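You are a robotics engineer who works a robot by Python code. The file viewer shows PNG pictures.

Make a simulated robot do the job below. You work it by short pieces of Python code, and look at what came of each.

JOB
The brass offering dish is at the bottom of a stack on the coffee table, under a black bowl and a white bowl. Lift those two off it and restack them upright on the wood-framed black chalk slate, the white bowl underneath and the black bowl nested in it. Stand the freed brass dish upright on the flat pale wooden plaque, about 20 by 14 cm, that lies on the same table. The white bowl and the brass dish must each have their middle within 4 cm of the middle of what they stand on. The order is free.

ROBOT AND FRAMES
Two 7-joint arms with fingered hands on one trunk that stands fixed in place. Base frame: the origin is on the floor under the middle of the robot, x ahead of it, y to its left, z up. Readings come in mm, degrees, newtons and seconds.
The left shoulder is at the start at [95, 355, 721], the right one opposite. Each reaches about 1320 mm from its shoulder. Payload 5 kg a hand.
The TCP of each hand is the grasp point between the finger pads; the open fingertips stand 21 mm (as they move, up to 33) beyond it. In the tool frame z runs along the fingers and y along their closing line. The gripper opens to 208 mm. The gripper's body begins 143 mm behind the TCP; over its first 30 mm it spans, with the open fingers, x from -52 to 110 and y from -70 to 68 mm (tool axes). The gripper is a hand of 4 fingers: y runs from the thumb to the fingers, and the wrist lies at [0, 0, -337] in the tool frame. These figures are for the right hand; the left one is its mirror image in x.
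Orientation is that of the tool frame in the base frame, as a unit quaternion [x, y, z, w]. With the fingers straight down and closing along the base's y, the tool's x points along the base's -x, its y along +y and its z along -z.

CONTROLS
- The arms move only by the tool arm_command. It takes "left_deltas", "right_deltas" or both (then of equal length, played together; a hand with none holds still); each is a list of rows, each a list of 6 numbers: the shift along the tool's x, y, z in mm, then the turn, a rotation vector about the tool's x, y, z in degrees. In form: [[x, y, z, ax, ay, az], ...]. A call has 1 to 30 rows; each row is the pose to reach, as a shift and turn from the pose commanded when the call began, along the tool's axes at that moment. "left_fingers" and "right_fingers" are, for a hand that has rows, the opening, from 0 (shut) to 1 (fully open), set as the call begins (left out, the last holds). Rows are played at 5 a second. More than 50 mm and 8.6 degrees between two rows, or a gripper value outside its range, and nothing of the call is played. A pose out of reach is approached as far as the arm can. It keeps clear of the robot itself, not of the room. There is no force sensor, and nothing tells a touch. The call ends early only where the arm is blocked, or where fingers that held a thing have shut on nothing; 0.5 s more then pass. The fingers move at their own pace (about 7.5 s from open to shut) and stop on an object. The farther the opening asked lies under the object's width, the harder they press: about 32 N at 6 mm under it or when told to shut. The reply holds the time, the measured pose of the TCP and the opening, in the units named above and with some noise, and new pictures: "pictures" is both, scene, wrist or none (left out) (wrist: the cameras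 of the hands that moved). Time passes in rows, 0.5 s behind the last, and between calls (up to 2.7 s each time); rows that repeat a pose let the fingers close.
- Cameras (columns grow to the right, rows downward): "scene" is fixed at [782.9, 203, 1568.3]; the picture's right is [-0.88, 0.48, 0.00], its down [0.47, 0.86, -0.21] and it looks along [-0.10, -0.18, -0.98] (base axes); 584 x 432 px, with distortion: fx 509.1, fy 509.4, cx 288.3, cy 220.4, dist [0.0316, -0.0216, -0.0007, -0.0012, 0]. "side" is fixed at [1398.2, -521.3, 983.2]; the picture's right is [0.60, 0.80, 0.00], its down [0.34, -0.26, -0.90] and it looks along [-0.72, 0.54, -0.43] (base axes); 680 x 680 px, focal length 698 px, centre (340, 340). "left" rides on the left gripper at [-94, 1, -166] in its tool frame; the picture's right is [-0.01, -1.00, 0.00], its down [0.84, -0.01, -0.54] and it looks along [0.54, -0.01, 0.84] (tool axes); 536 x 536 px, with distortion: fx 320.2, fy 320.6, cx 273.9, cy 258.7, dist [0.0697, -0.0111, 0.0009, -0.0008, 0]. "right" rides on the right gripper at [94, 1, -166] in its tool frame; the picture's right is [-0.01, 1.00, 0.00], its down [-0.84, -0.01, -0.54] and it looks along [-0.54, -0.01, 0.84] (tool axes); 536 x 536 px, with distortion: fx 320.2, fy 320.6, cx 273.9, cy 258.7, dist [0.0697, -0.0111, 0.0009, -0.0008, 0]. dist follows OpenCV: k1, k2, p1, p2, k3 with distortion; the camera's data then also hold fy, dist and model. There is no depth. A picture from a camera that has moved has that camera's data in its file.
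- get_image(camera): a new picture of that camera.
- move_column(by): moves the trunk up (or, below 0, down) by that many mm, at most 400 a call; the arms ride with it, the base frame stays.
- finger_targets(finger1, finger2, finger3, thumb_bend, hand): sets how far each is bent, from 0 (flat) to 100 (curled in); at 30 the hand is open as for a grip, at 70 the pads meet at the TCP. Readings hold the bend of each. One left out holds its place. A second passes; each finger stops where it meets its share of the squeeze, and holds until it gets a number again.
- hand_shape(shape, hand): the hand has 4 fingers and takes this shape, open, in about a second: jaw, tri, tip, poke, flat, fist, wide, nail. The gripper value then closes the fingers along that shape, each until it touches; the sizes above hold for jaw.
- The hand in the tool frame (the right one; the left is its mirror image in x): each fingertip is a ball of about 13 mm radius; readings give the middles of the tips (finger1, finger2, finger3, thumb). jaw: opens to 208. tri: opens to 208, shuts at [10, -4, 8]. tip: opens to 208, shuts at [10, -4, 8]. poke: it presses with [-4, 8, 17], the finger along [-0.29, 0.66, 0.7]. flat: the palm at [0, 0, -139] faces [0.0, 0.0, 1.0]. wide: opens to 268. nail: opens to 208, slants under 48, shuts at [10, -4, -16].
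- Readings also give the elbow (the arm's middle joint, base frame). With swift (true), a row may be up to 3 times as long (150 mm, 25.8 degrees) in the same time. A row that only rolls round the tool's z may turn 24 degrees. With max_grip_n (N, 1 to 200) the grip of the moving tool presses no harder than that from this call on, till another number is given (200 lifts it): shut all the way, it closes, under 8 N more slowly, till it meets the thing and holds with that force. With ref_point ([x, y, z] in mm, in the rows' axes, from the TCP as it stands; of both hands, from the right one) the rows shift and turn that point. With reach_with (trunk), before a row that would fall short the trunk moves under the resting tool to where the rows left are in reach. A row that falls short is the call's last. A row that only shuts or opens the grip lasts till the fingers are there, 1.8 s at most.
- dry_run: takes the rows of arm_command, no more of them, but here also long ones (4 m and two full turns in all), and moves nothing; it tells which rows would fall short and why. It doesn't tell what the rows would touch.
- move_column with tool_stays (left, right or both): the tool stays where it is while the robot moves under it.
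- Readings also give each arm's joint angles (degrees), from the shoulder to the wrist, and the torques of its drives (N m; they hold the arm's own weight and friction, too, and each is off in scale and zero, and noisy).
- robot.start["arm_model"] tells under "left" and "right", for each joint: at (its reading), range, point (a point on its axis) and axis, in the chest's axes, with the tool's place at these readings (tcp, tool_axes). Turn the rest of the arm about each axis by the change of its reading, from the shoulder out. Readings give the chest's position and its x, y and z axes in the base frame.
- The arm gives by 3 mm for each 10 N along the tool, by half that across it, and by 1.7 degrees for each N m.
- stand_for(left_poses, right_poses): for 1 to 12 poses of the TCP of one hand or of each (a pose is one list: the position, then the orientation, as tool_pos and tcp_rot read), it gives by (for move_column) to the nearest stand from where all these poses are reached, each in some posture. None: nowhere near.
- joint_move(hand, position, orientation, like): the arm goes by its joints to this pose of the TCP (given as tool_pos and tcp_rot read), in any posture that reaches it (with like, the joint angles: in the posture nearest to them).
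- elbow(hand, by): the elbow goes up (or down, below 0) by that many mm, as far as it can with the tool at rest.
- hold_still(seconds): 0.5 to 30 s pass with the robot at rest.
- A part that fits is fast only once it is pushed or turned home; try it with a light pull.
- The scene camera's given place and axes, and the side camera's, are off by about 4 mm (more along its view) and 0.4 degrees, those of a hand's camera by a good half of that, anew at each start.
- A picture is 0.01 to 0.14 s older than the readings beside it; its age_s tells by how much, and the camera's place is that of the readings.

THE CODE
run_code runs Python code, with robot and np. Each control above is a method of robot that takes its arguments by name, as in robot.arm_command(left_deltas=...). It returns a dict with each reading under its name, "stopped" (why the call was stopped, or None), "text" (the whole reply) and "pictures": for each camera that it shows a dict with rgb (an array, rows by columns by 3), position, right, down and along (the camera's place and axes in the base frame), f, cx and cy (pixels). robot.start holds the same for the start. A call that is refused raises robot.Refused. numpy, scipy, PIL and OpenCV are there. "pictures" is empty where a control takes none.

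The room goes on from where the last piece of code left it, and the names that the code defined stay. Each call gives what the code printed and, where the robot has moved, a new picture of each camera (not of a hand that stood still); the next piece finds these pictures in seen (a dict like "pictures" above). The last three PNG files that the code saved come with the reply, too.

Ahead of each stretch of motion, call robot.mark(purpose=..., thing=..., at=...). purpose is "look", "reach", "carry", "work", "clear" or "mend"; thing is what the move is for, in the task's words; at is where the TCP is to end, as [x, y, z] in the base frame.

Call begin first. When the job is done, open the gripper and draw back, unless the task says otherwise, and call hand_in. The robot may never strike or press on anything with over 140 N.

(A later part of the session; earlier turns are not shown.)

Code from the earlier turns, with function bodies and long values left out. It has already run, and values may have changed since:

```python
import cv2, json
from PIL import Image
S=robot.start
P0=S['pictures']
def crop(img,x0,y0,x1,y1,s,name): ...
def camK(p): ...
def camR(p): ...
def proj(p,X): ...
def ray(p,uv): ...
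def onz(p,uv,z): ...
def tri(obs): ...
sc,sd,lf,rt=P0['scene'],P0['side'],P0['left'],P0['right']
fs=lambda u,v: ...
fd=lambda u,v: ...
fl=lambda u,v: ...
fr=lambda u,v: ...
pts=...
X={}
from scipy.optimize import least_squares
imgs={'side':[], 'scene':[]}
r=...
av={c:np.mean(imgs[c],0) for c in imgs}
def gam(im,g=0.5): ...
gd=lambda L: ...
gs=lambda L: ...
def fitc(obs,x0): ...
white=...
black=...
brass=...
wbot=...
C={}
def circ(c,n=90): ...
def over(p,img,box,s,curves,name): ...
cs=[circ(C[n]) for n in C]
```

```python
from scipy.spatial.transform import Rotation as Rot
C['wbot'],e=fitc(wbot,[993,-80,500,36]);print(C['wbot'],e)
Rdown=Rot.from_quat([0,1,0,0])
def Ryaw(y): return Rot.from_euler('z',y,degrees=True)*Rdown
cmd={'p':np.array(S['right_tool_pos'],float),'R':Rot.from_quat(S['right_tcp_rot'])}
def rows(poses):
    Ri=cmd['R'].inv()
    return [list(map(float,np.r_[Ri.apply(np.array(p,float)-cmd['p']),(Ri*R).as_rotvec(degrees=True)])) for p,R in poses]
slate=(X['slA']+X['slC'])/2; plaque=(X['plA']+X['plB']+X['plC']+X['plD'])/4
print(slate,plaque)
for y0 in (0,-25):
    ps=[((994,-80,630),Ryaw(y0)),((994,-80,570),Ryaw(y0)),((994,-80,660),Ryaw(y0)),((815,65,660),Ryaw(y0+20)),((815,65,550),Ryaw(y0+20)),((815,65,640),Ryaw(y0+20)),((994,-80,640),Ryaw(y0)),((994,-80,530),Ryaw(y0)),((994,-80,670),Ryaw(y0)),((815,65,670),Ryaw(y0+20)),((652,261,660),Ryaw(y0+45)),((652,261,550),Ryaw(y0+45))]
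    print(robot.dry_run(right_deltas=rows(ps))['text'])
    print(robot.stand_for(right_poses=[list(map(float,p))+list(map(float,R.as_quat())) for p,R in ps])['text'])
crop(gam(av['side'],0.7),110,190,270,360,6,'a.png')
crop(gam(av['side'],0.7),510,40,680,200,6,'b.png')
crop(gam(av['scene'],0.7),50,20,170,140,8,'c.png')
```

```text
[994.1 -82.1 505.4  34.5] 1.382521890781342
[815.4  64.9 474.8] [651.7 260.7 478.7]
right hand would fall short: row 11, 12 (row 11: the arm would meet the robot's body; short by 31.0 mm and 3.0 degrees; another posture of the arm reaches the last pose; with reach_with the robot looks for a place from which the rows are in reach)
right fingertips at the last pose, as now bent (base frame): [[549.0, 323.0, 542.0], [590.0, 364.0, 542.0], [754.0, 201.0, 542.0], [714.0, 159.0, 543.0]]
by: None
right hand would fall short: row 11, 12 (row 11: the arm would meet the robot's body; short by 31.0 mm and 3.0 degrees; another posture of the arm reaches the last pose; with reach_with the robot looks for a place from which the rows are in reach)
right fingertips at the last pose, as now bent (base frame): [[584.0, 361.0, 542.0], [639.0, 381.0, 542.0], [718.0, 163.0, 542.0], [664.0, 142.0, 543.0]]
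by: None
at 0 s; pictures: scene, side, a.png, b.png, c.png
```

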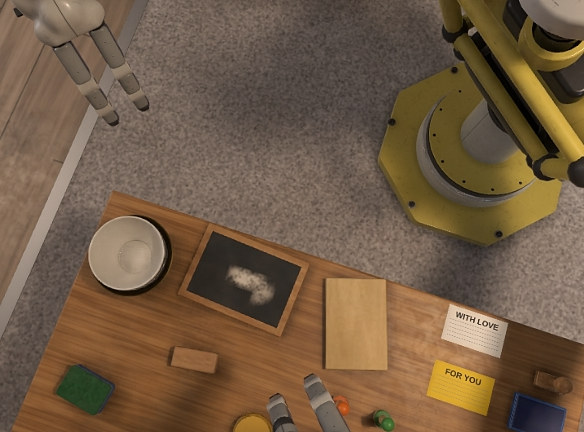

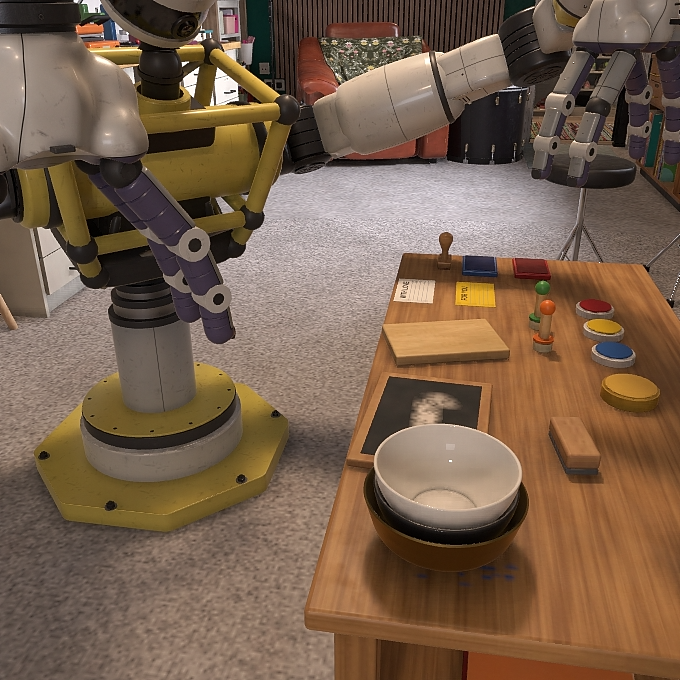

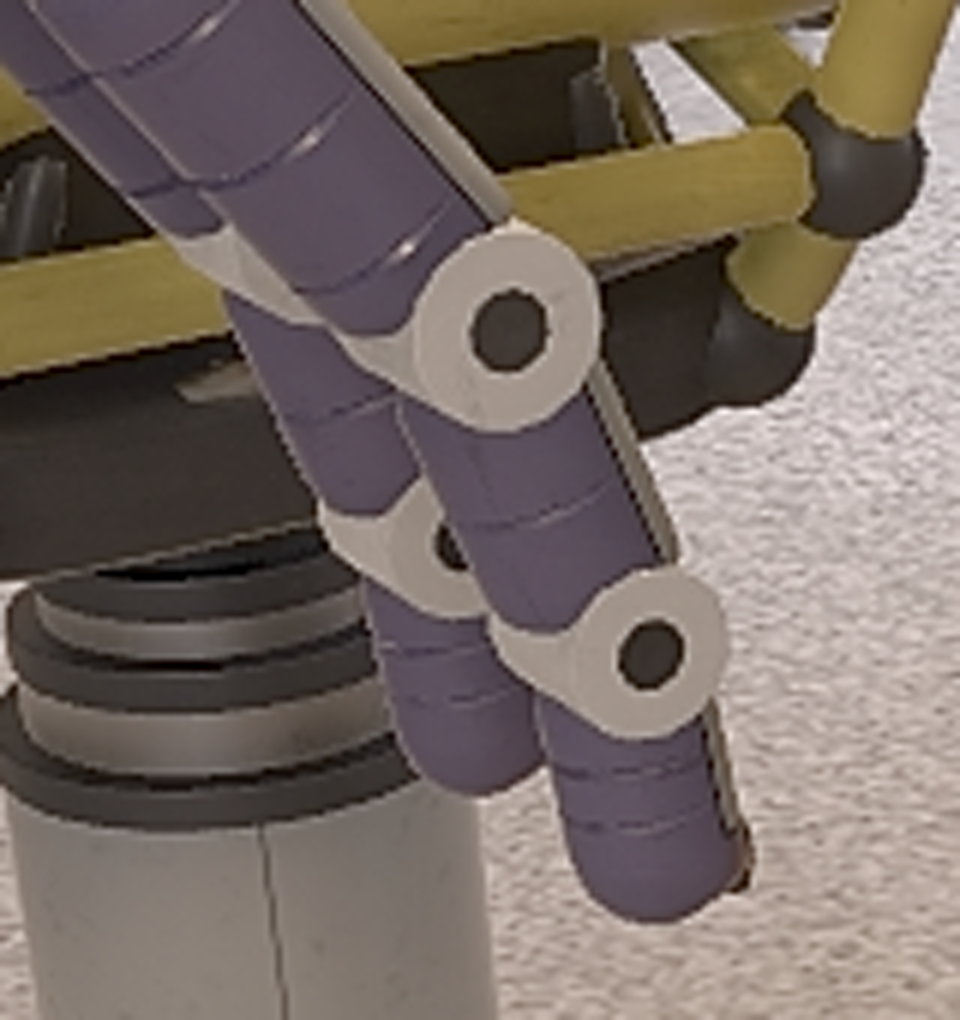

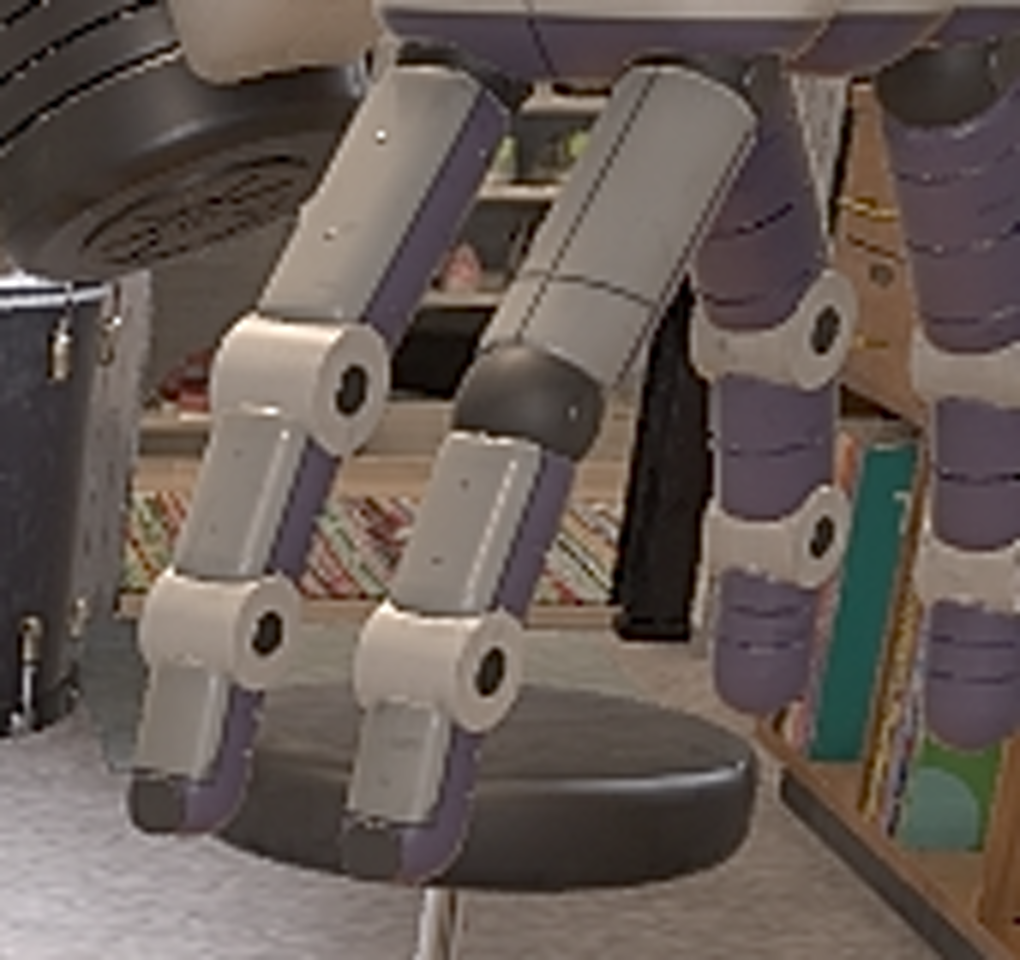

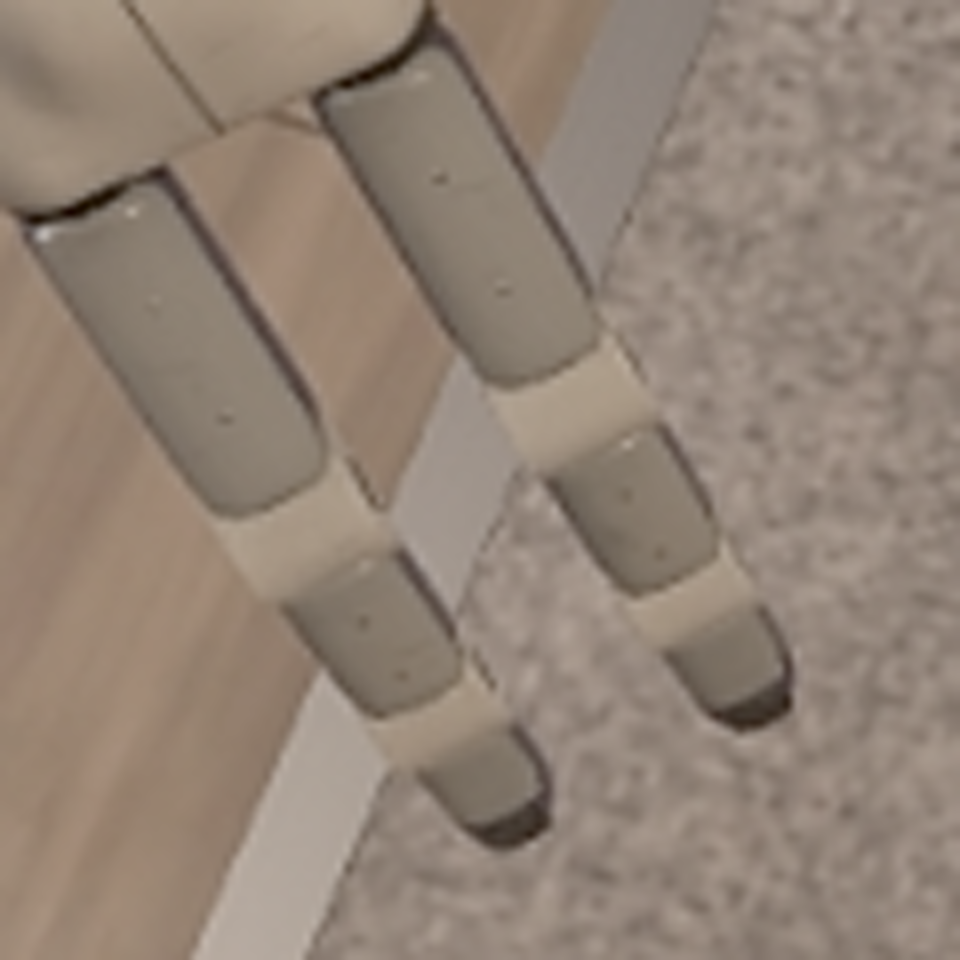

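```python
cmdL={'p':np.array(S['left_tool_pos'],float),'R':Rot.from_quat(S['left_tcp_rot'])}
def rowsL(poses):
    Ri=cmdL['R'].inv()
    return [list(map(float,np.r_[Ri.apply(np.array(p,float)-cmdL['p']),(Ri*R).as_rotvec(degrees=True)])) for p,R in poses]
ps=[((994,-80,630),Ryaw(0)),((815,65,670),Ryaw(20)),((652,261,660),Ryaw(45)),((652,261,550),Ryaw(45))]
pl=[((816,650,784),Ryaw(0))]*4
print(robot.dry_run(right_deltas=rows(ps),left_deltas=rowsL(pl))['text'])
for z in (550,600,660):
  for y in (0,45,90):
    print(z,y,robot.stand_for(right_poses=[[652,261,z]+list(map(float,Ryaw(y).as_quat()))])['text'])
for y in (0,-30,-60):
    pl=[((900,150,720),Ryaw(y/2)),((994,-80,620),Ryaw(y)),((994,-80,535),Ryaw(y)),((994,-80,620),Ryaw(y)),((815,65,670),Ryaw(y)),((652,261,660),Ryaw(y)),((652,261,550),Ryaw(y))]
    print(robot.dry_run(left_deltas=rowsL(pl))['text'])
    print(robot.stand_for(left_poses=[list(map(float,p))+list(map(float,R.as_quat())) for p,R in pl])['text'])
```

```text
right hand would fall short: row 3, 4 (row 3: the arm would meet the robot's body; short by 37.0 mm and 4.0 degrees; another posture of the arm reaches the last pose; with reach_with the robot looks for a place from which the rows are in reach)
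left fingertips at the last pose, as now bent (base frame): [[845.0, 766.0, 776.0], [787.0, 767.0, 776.0], [787.0, 533.0, 776.0], [845.0, 532.0, 776.0]]
right fingertips at the last pose, as now bent (base frame): [[549.0, 323.0, 542.0], [590.0, 364.0, 542.0], [754.0, 201.0, 542.0], [714.0, 159.0, 543.0]]
550 0 by: 0.0
550 45 by: 0.0
550 90 by: 0.0
600 0 by: 100.0
600 45 by: 100.0
600 90 by: 100.0
660 0 by: 100.0
660 45 by: 100.0
660 90 by: 100.0
left hand would fall short: row 2, 3, 4, 5 (row 2: the arm would meet the robot's body; short by 84.0 mm and 0.0 degrees; another posture of the arm reaches the last pose; with reach_with the robot looks for a place from which the rows are in reach)
left fingertips at the last pose, as now bent (base frame): [[681.0, 378.0, 541.0], [623.0, 378.0, 541.0], [622.0, 144.0, 541.0], [680.0, 144.0, 541.0]]
by: None
left hand would fall short: row 2, 3, 4, 5 (row 2: the arm would meet the robot's body; short by 84.0 mm and 5.0 degrees; another posture of the arm reaches the last pose; with reach_with the robot looks for a place from which the rows are in reach)
left fingertips at the last pose, as now bent (base frame): [[735.0, 348.0, 541.0], [685.0, 377.0, 541.0], [568.0, 175.0, 541.0], [618.0, 145.0, 541.0]]
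by: None
left hand would fall short: row 2, 3, 4, 5 (row 2: the arm would meet the robot's body; short by 84.0 mm and 9.0 degrees; another posture of the arm reaches the last pose; with reach_with the robot looks for a place from which the rows are in reach)
left fingertips at the last pose, as now bent (base frame): [[767.0, 294.0, 541.0], [738.0, 345.0, 541.0], [535.0, 228.0, 541.0], [564.0, 178.0, 541.0]]
by: None
at 0 s; pictures: scene, side
```

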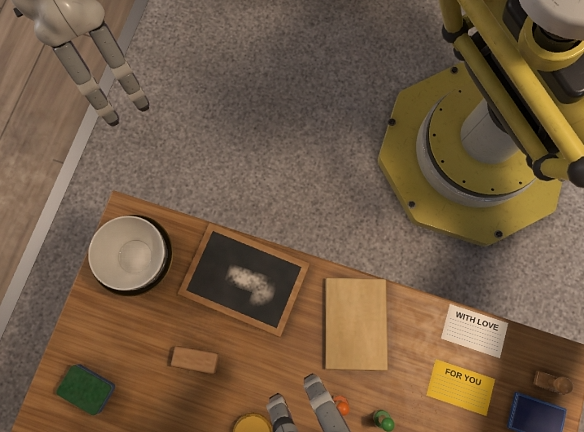

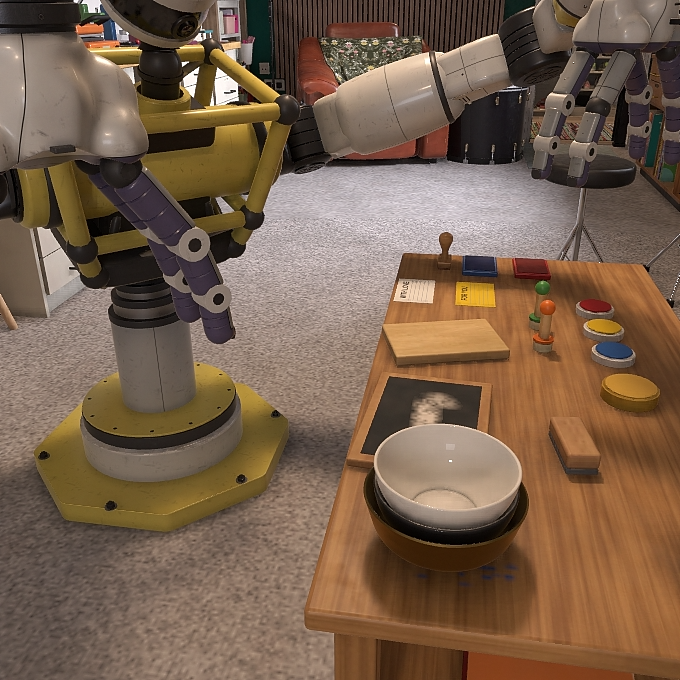

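```python
d=(plaque-slate)[:2]; d/=np.linalg.norm(d)
def pq(back,z): return (plaque[0]-d[0]*back,plaque[1]-d[1]*back,z)
for y1 in (10,30,60):
    ps=[((994,-80,630),Ryaw(-20)),((994,-80,535),Ryaw(-20)),((994,-80,620),Ryaw(-20)),((930,-30,660),Ryaw(-10)),((815,65,670),Ryaw(y1/2)),(pq(120,660),Ryaw(y1)),(pq(60,635),Ryaw(y1)),(pq(30,610),Ryaw(y1)),(pq(10,585),Ryaw(y1)),(pq(0,565),Ryaw(y1)),(pq(0,550),Ryaw(y1)),(pq(0,580),Ryaw(y1)),(pq(15,600),Ryaw(y1)),(pq(80,660),Ryaw(y1))]
    print(robot.dry_run(right_deltas=rows(ps))['text'])
```

```text
right hand would fall short: row 12 (row 12: the arm would meet the robot's body; short by 15.0 mm and 0.0 degrees; another posture of the arm reaches the last pose; with reach_with the robot looks for a place from which the rows are in reach)
right fingertips at the last pose, as now bent (base frame): [[653.0, 309.0, 652.0], [710.0, 319.0, 652.0], [751.0, 91.0, 652.0], [694.0, 80.0, 653.0]]
right hand would fall short: row 12 (row 12: the arm would meet the robot's body; short by 14.0 mm and 0.0 degrees; another posture of the arm reaches the last pose; with reach_with the robot looks for a place from which the rows are in reach)
right fingertips at the last pose, as now bent (base frame): [[619.0, 286.0, 652.0], [669.0, 315.0, 652.0], [785.0, 114.0, 652.0], [736.0, 84.0, 653.0]]
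right hand would fall short: row 12 (row 12: the arm would meet the robot's body; short by 15.0 mm and 0.0 degrees; another posture of the arm reaches the last pose; with reach_with the robot looks for a place from which the rows are in reach)
right fingertips at the last pose, as now bent (base frame): [[587.0, 233.0, 652.0], [616.0, 283.0, 652.0], [817.0, 167.0, 652.0], [789.0, 117.0, 653.0]]
at 0 s; pictures: scene, side
```

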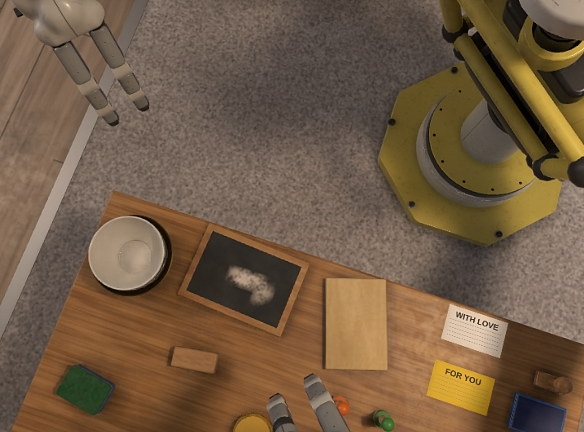

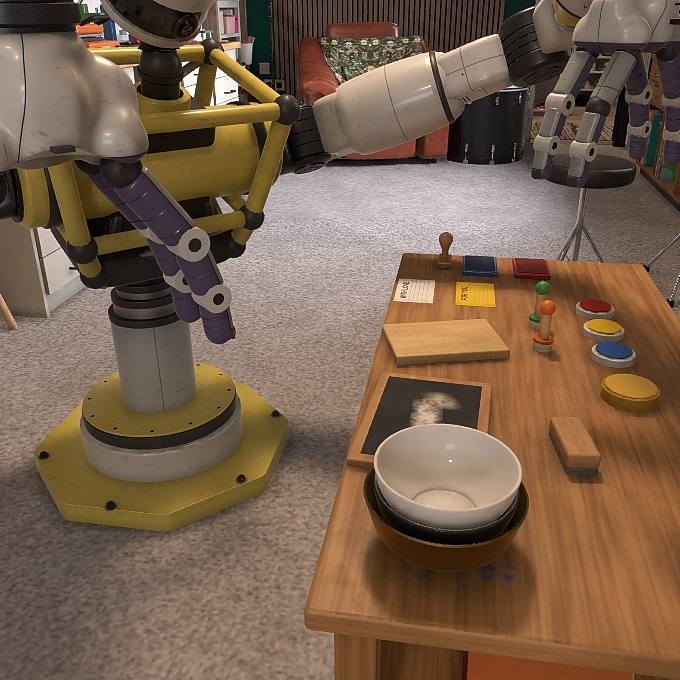

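```python
from scipy.spatial.transform import Slerp
from scipy.interpolate import BSpline
def path(ctrl,R1=None,n=10,p0=None,R0=None,rs=(0,1)):
    p0=cmd['p'] if p0 is None else p0; R0=cmd['R'] if R0 is None else R0
    P=np.array([p0]+[list(c) for c in ctrl],float); k=min(3,len(P)-1)
    kn=np.r_[np.zeros(k),np.linspace(0,1,len(P)-k+1),np.ones(k)]
    Q=BSpline(kn,P,k)(np.linspace(0,1,500))
    s=np.r_[0,np.cumsum(np.linalg.norm(np.diff(Q,axis=0),axis=1))]; s=s/max(s[-1],1e-9)
    t=np.arange(1,n+1)/n; u=0.5-0.5*np.cos(np.pi*t)
    R1=R0 if R1 is None else R1
    sl=Slerp([0,1],Rot.concatenate([R0,R1]))
    return [(np.array([np.interp(a,s,Q[:,i]) for i in range(3)]),sl(float(np.clip((a-rs[0])/(rs[1]-rs[0]),0,1)))) for a in u]
LOG=[]
def show(r):
    R=Rot.from_quat(r['right_tcp_rot']);p=np.array(r['right_tool_pos'])
    print('t',r['t'],'stopped',r['stopped'],'pos',p,'err',p-cmd['p'],'roterr',np.round((R*cmd['R'].inv()).as_rotvec(degrees=True),2).tolist(),'open',r['right_opening'])
    print(' tips',r['right_fingertips'],'bend',r['right_bend'])
    print(' q',r['right_joint angles'],'tau',r['right_joint torques'],'chest',r['chest position'])
def go(ps,**kw):
    r=robot.arm_command(right_deltas=rows(ps),**kw)
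    cmd['p'],cmd['R']=np.array(ps[-1][0],float),ps[-1][1]
    LOG.append(r);show(r)
    if r['stopped']: print(r['text'])
    return r
def tips(r,h='right'):
    return Rot.from_quat(r[h+'_tcp_rot']).apply(np.array(r[h+'_fingertips']))+np.array(r[h+'_tool_pos'])
ps=path([(940,-200,700),(994,-80,675),(994,-80,620)],Ryaw(-25),n=14,rs=(0,0.9))
print(robot.dry_run(right_deltas=rows(ps))['text'])
robot.mark(purpose='reach',thing='white bowl',at=[994,-80,571])
r=go(ps,right_fingers=0.83)
print(r['text'])
```

```text
every row is in reach
right fingertips at the last pose, as now bent (base frame): [[1016.0, 39.0, 612.0], [1069.0, 14.0, 612.0], [971.0, -196.0, 612.0], [918.0, -173.0, 613.0]]
t 3.3 stopped None pos [993.6 -78.7 621.3] err [-0.4  1.3  1.3] roterr [-0.02, -0.11, 0.18] open 169.5
 tips [[29.0, 98.6, 9.2], [-28.3, 99.1, 8.7], [-29.1, -99.8, 8.5], [29.1, -99.3, 8.2]] bend [37.0, 37.0, 37.0, 38.0]
 q [124.5, -3.0, -98.8, 28.7, -73.5, 100.1, 146.6] tau [97.24, 5.89, 11.6, -3.52, 0.15, 0.31, -0.3] chest [76.4, 0.8, 727.0]
t: 3.3
left_tool_pos: [816.4, 407.5, 784.3]
left_tcp_rot: [-0.001, 1.0, -0.001, 0.0]
left_opening: 208.0
left_shape: jaw
left_bend: [30.0, 30.0, 30.0, 30.0]
left_fingertips: [[-28.9, 117.1, 7.8], [29.4, 116.8, 7.4], [28.6, -116.7, 7.2], [-28.6, -116.9, 7.6]]
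left_joint angles: [134.4, 39.1, -86.2, 74.4, -74.3, 115.1, -50.4]
left_joint torques: [56.41, -9.57, 24.61, -4.42, 0.45, -0.66, -0.13]
left_elbow: [468.5, 647.3, 911.9]
right_tool_pos: [993.6, -78.7, 621.3]
right_tcp_rot: [0.215, 0.977, 0.0, 0.001]
right_opening: 169.5
right_shape: jaw
right_bend: [37.0, 37.0, 37.0, 38.0]
right_fingertips: [[29.0, 98.6, 9.2], [-28.3, 99.1, 8.7], [-29.1, -99.8, 8.5], [29.1, -99.3, 8.2]]
right_joint angles: [124.5, -3.0, -98.8, 28.7, -73.5, 100.1, 146.6]
right_joint torques: [97.24, 5.89, 11.6, -3.52, 0.15, 0.31, -0.3]
right_elbow: [581.7, -290.0, 865.2]
right joints allow a turn about the tool's z of: [20.0, -320.0]
trunk travel left (down, up): [-104.0, 517.0]
chest position: [76.4, 0.8, 727.0]
chest axes: [[0.9536, 0.0, -0.3012], [-0.0001, 1.0, 0.0], [0.3012, 0.0001, 0.9536]]
at 3 s; pictures: scene, right, side
```

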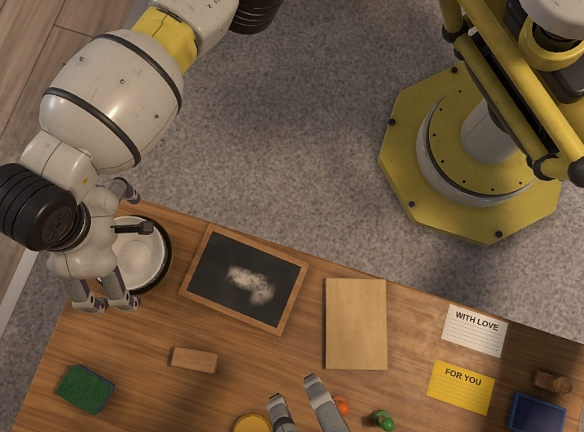

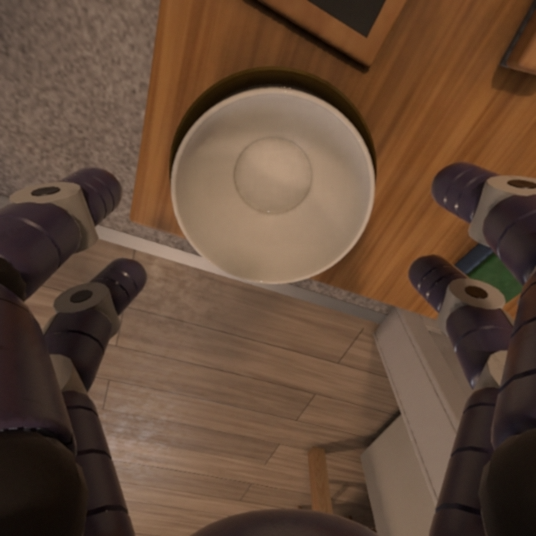

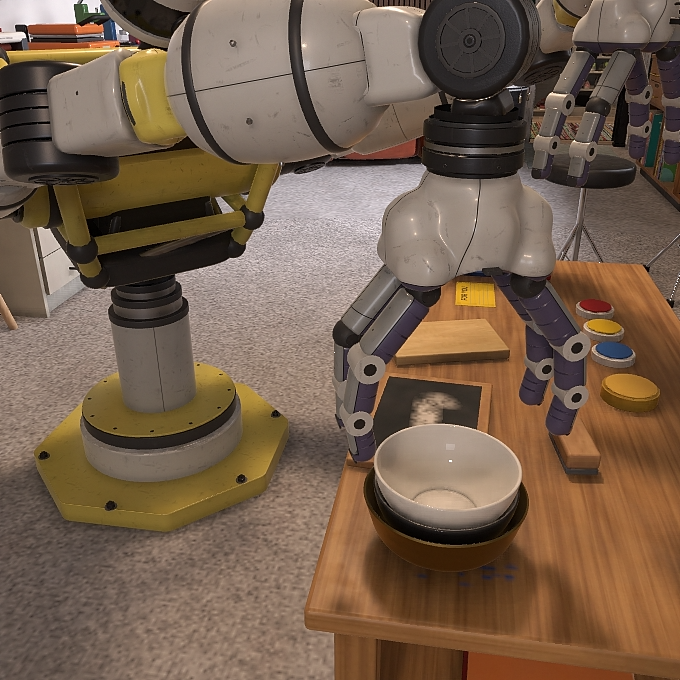

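```python
V1=dict(seen); r1=r
def ballout(p,c,rad=13,n=24):
    v=c-p['position'];v/=np.linalg.norm(v);a=np.cross(v,[0.1,0.2,1]);a/=np.linalg.norm(a);b=np.cross(v,a)
    t=np.linspace(0,2*np.pi,n);return c+rad*(np.outer(np.cos(t),a)+np.outer(np.sin(t),b))
T=tips(r);print(T)
cs=[circ(C[n]) for n in C]
p=V1['side'];over(p,gam(p['rgb'],0.7),(320,360,600,580),4,[np.vstack([ballout(p,t) for t in T])],'a.png')
p=V1['right'];over(p,gam(p['rgb'],0.6),(50,50,500,330),3,cs+[np.vstack([ballout(p,t) for t in T])],'b.png')
crop(gam(p['rgb'],0.6),155,55,395,295,4,'c.png')
```

```text
[[1008.7   23.   612.1]
 [1060.9   -0.6  612.7]
 [ 978.1 -181.5  612.8]
 [ 925.5 -156.6  613. ]]
at 3 s; pictures: a.png, b.png, c.png
```

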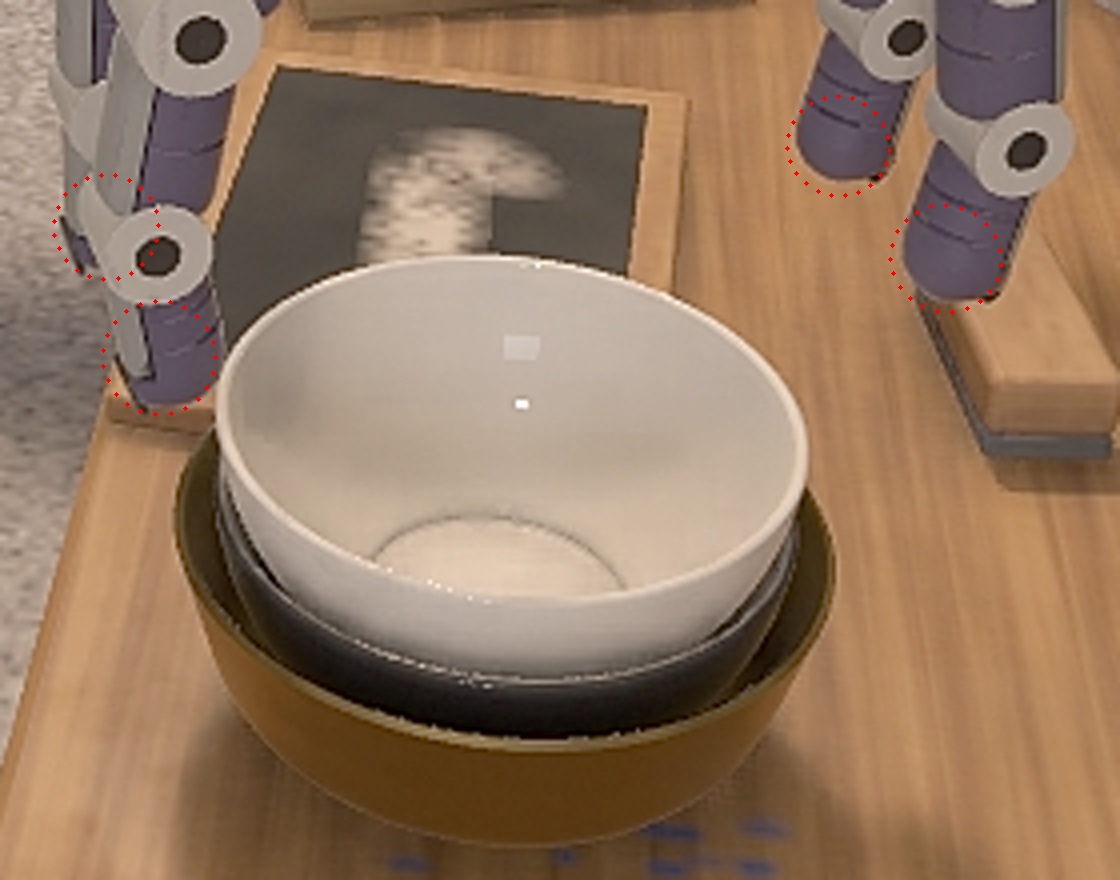

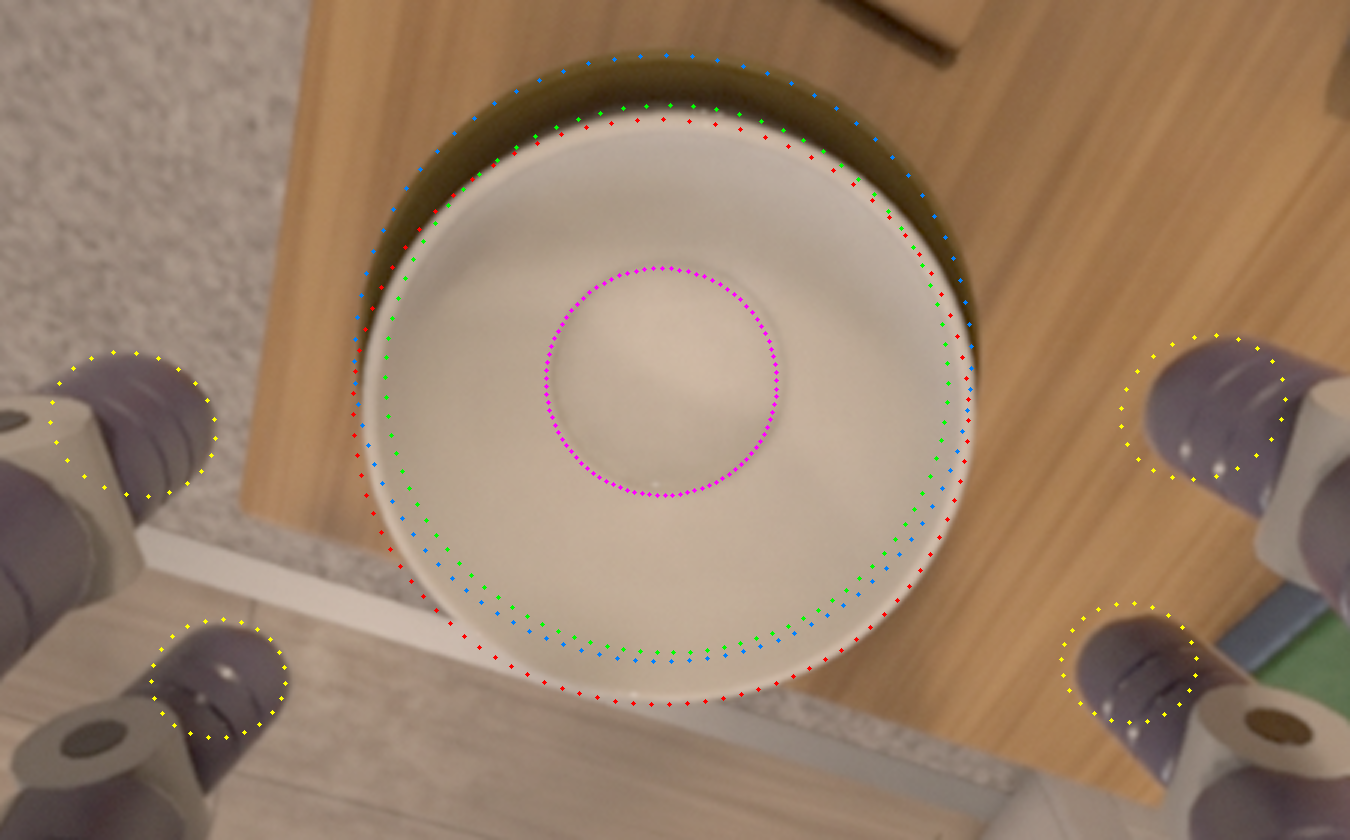

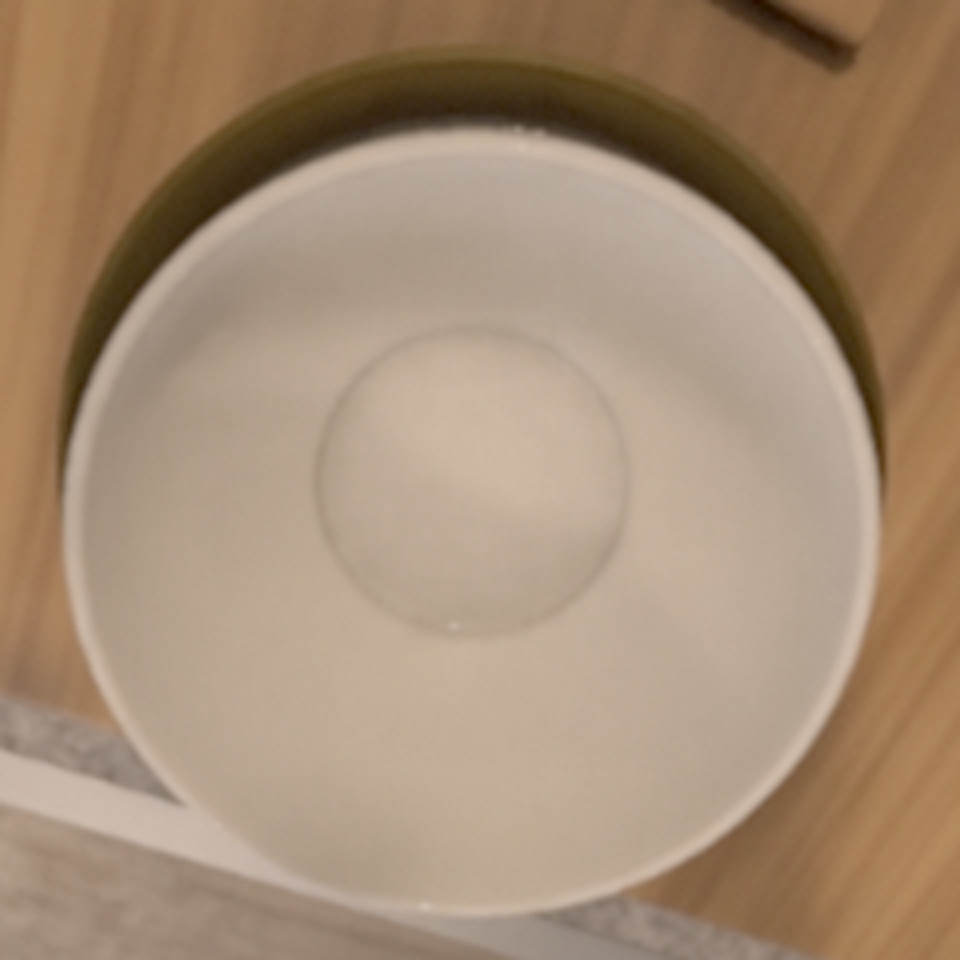

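```python
robot.mark(purpose='reach',thing='white bowl',at=[992.5,-81,560])
r=go(path([(992.7,-81.5,560)],n=6))
r=go([(cmd['p'],cmd['R'])],right_fingers=0,max_grip_n=25)
```

```text
t 4.8 stopped None pos [991.1 -80.  561. ] err [-1.6  1.5  1. ] roterr [0.17, -0.27, 0.29] open 169.5
 tips [[29.0, 98.6, 9.2], [-28.3, 99.1, 8.7], [-29.1, -99.8, 8.5], [29.1, -99.3, 8.2]] bend [37.0, 37.0, 37.0, 38.0]
 q [121.6, 0.6, -99.3, 36.6, -74.3, 95.8, 150.4] tau [96.68, 4.55, 12.97, -2.47, -0.44, 0.49, -0.45] chest [76.4, 0.7, 727.0]
t 7.3 stopped None pos [991.2 -80.5 560.7] err [-1.5  1.   0.7] roterr [0.2, -0.16, 0.29] open 127.2
 tips [[29.1, 73.4, 7.8], [-28.9, 75.3, 8.2], [-29.0, -78.3, 8.4], [29.8, -78.7, 7.4]] bend [46.0, 46.0, 45.0, 46.0]
 q [121.6, 0.6, -99.2, 36.5, -74.3, 95.8, 150.3] tau [98.74, 4.54, 12.78, -4.37, -0.09, 0.49, -0.79] chest [76.4, 0.7, 726.9]
at 7 s; pictures: scene, right, side
```

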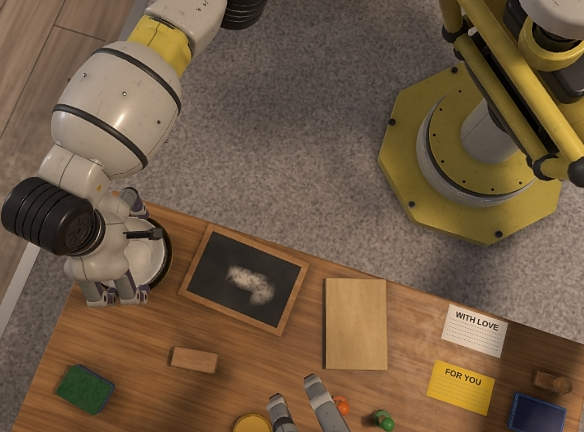

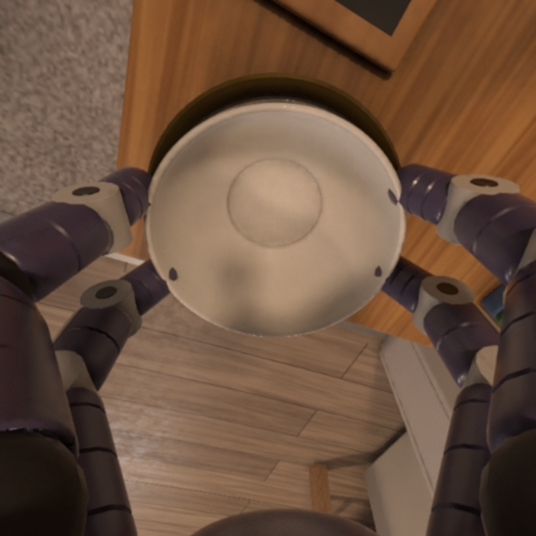

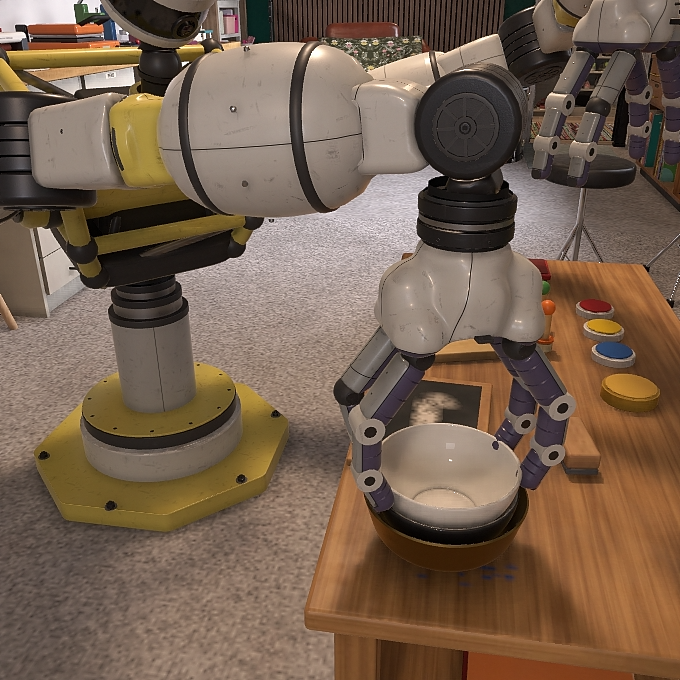

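```python
V2=dict(seen); r2=r
a=cv2.resize(gam(V1['right']['rgb'],0.7)[0:90,320:420],None,fx=6,fy=6,interpolation=cv2.INTER_CUBIC)
b=cv2.resize(gam(V2['right']['rgb'],0.7)[0:90,340:440],None,fx=6,fy=6,interpolation=cv2.INTER_CUBIC)
Image.fromarray(np.hstack([a,b])).save('a.png')
T=tips(r);print(T)
p=V2['side'];over(p,gam(p['rgb'],0.6),(340,400,560,590),5,[np.vstack([ballout(p,t) for t in T]),circ(C['white'])],'b.png')
p=V2['right'];over(p,gam(p['rgb'],0.6),(100,60,450,350),3,cs+[np.vstack([ballout(p,t) for t in T])],'c.png')
```

```text
[[ 995.5   -1.6  553.2]
 [1049.   -24.1  552.9]
 [ 984.8 -163.7  552. ]
 [ 931.3 -139.5  552.9]]
at 7 s; pictures: a.png, b.png, c.png
```

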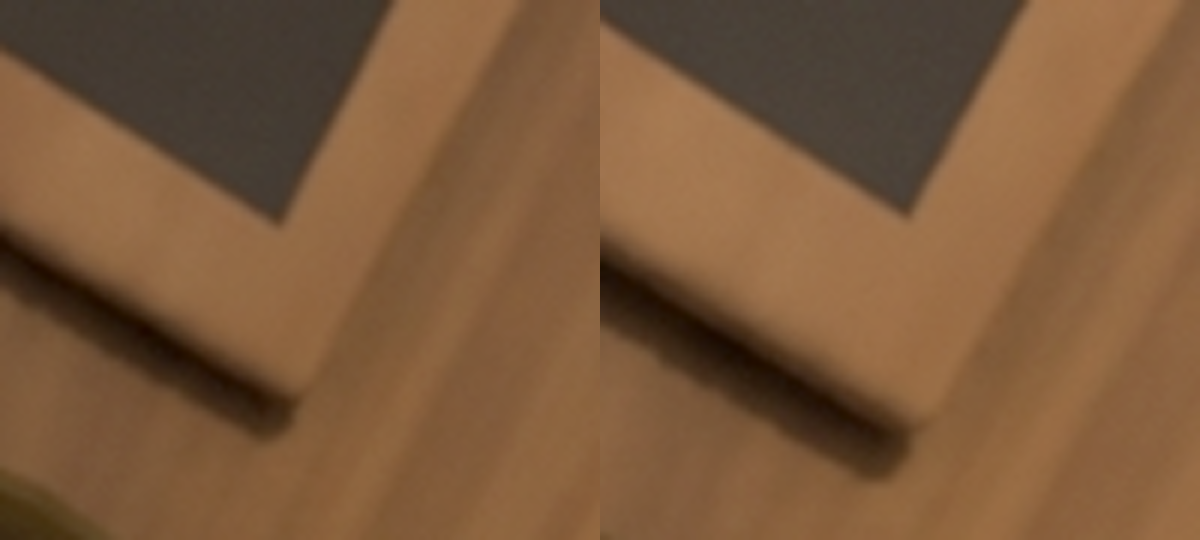

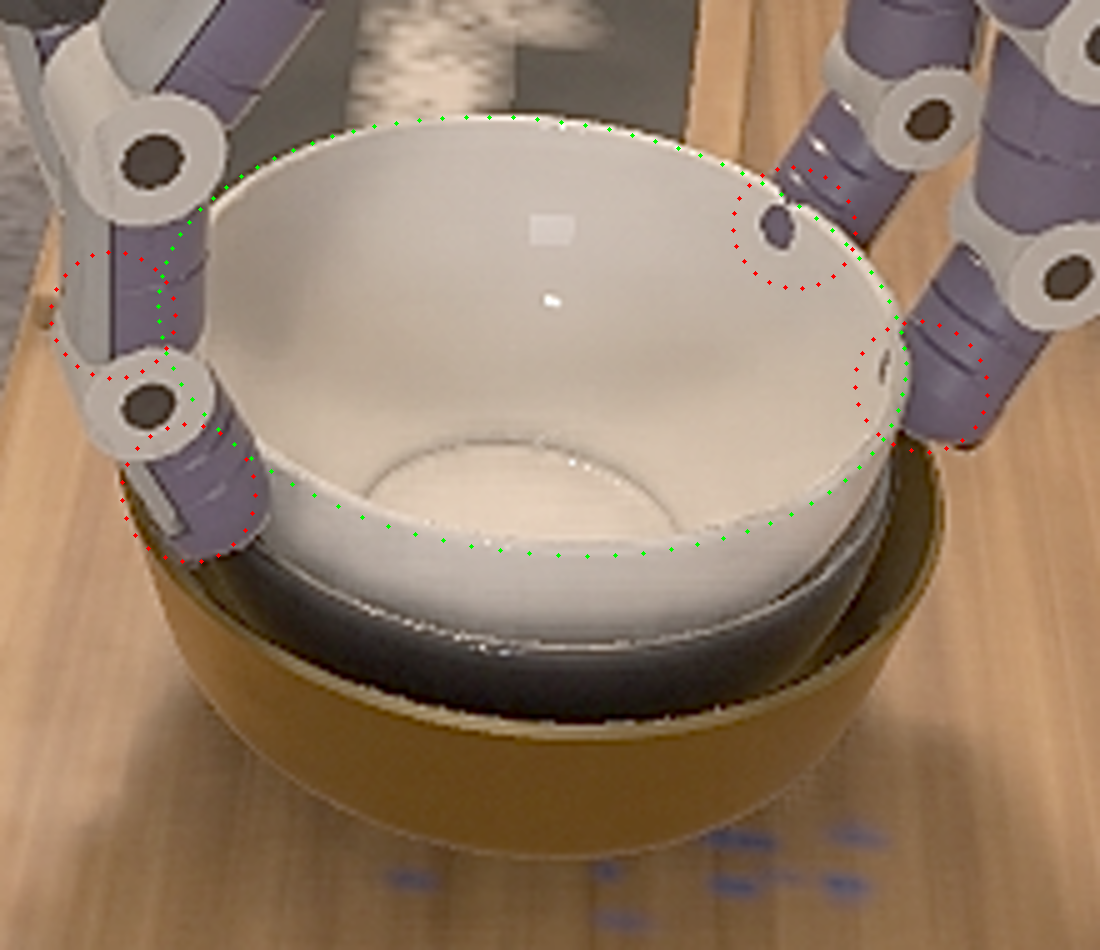

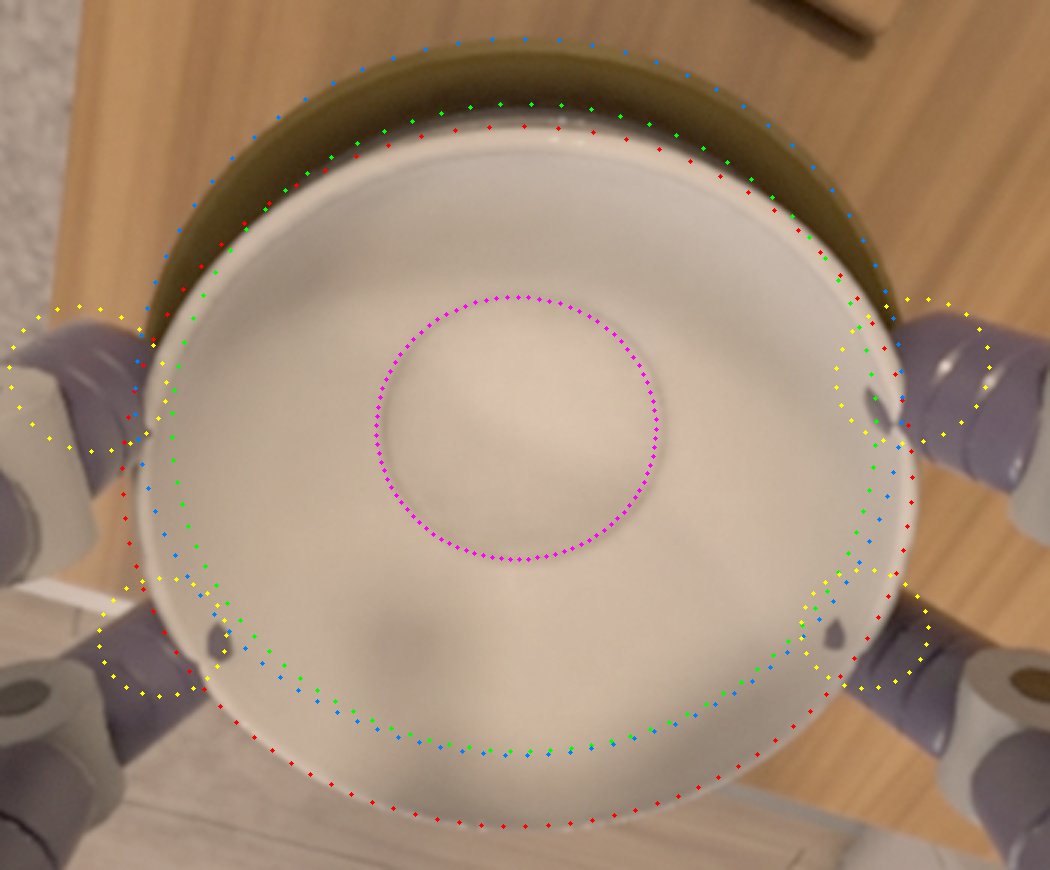

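```python
o=[(sc,fs(106,360)),(V1['right'],(320+281/6,229/6)),(V2['right'],(340+310/6,220/6))]
print(tri(o),tri(o[1:]))
g=cmd['p'].copy()
tgt=np.array([816.5,63.5,552])
ps=path([(g[0],g[1],590),(g[0],g[1],625),(950,-46,632),(850,36,625),(tgt[0],tgt[1],600),tgt],Ryaw(-10),n=16,rs=(0.25,0.85))
for p_,R_ in ps: print(p_)
print(robot.dry_run(right_deltas=rows(ps))['text'])
robot.mark(purpose='carry',thing='white bowl',at=[816,64,539])
r=go(ps)
```

```text
(array([933.6,  28.1, 484.5]), [np.float64(1.4552459124317096), np.float64(0.904787607578203), np.float64(1.0812888960702316)]) (array([936. ,  32.4, 467.7]), [np.float64(0.4416340643348448), np.float64(0.4416340643346742)])
[992.7 -81.5 563.1]
[992.7 -81.5 572.3]
[992.4 -81.2 587.3]
[990.  -79.3 607.2]
[977.5 -68.8 624.3]
[956.3 -51.3 629.2]
[932.8 -32.  629.6]
[908.4 -11.9 628.4]
[884.    8.1 625.5]
[860.8  27.1 620.6]
[840.2  44.1 612.3]
[825.4  56.2 597.2]
[818.9  61.5 579.1]
[816.9  63.2 564.3]
[816.5  63.5 555.1]
[816.5  63.5 552. ]
every row is in reach
right fingertips at the last pose, as now bent (base frame): [[800.0, 143.0, 545.0], [858.0, 134.0, 545.0], [831.0, -17.0, 545.0], [773.0, -8.0, 545.0]]
t 10.9 stopped None pos [817.4  64.6 552.9] err [0.9 1.1 0.9] roterr [-0.02, -0.23, 0.02] open 126.8
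 tips [[29.1, 73.4, 7.8], [-28.9, 75.3, 8.2], [-29.0, -78.3, 8.4], [29.8, -78.7, 7.4]] bend [46.0, 46.0, 45.0, 46.0]
 q [125.0, 3.2, -96.5, 69.0, -72.1, 91.1, 164.8] tau [88.58, 8.66, 23.5, -6.54, 0.08, 0.28, -0.39] chest [76.5, 0.9, 726.3]
at 11 s; pictures: scene, right, side
```

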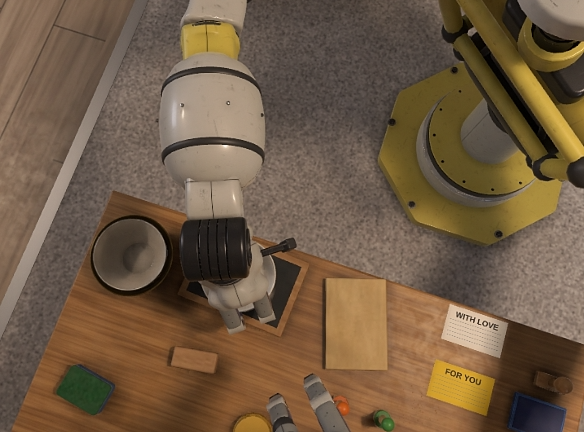

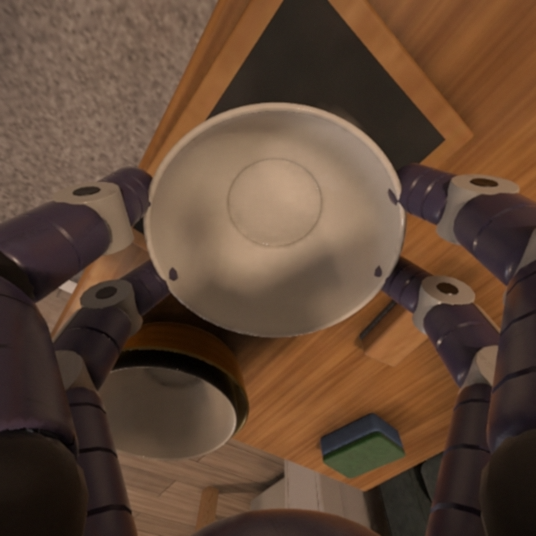

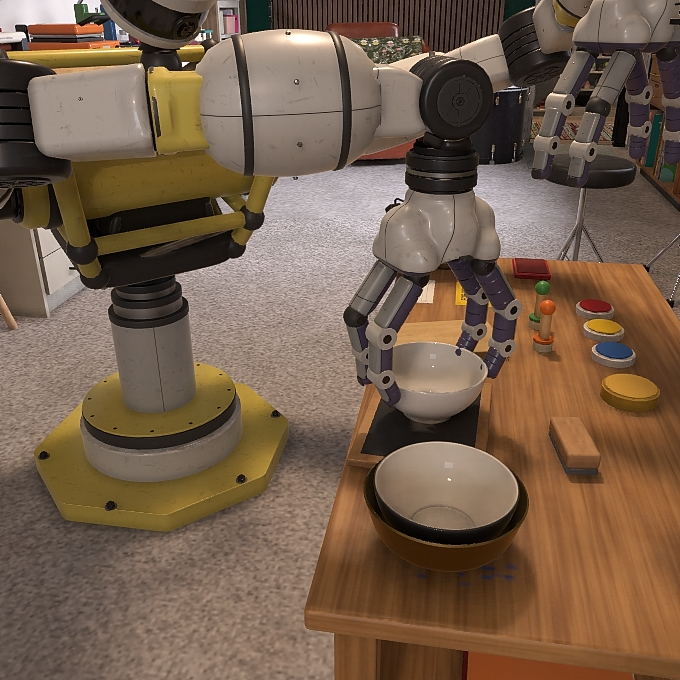

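```python
V3=dict(seen); r3=r
def avg(cam,n=4):
    L=[robot.get_image(camera=cam)['pictures'][cam] for i in range(n)]
    p=dict(L[-1]);p['rgb']=np.mean([l['rgb'].astype(float) for l in L],0);return p
A3={c:avg(c) for c in ('side','scene','right')}
T=tips(r);print(T)
dp=np.array(r3['right_tool_pos'])-np.array(r2['right_tool_pos'])
cw=C['white']+np.r_[dp,0]
p=A3['side'];over(p,gam(p['rgb'],0.6),(360,320,520,450),7,[np.vstack([ballout(p,t) for t in T]),circ(cw,40),circ(np.r_[cw[:2],cw[2]-68,35],30)],'a.png')
crop(gam(p['rgb'],0.5),350,425,540,585,6,'b.png')
crop(gam(A3['right']['rgb'],0.6),60,280,280,480,5,'c.png')
print(tri([(V3['right'],(445,139)),(sd,fd(761,433))]),tri([(V3['right'],(445,139)),(lf,fl(608,440))]))
```

```text
[[801.5 141.9 545. ]
 [858.9 133.7 544.8]
 [832.4 -17.5 544.6]
 [774.4  -7.7 545.4]]
(array([801.2, 193.5, 473. ]), [np.float64(0.3107168865403833), np.float64(0.3107168865404495)]) (array([802.7, 191.4, 474.4]), [np.float64(2.444294039791895), np.float64(2.4442940397918202)])
at 11 s; pictures: a.png, b.png, c.png
```

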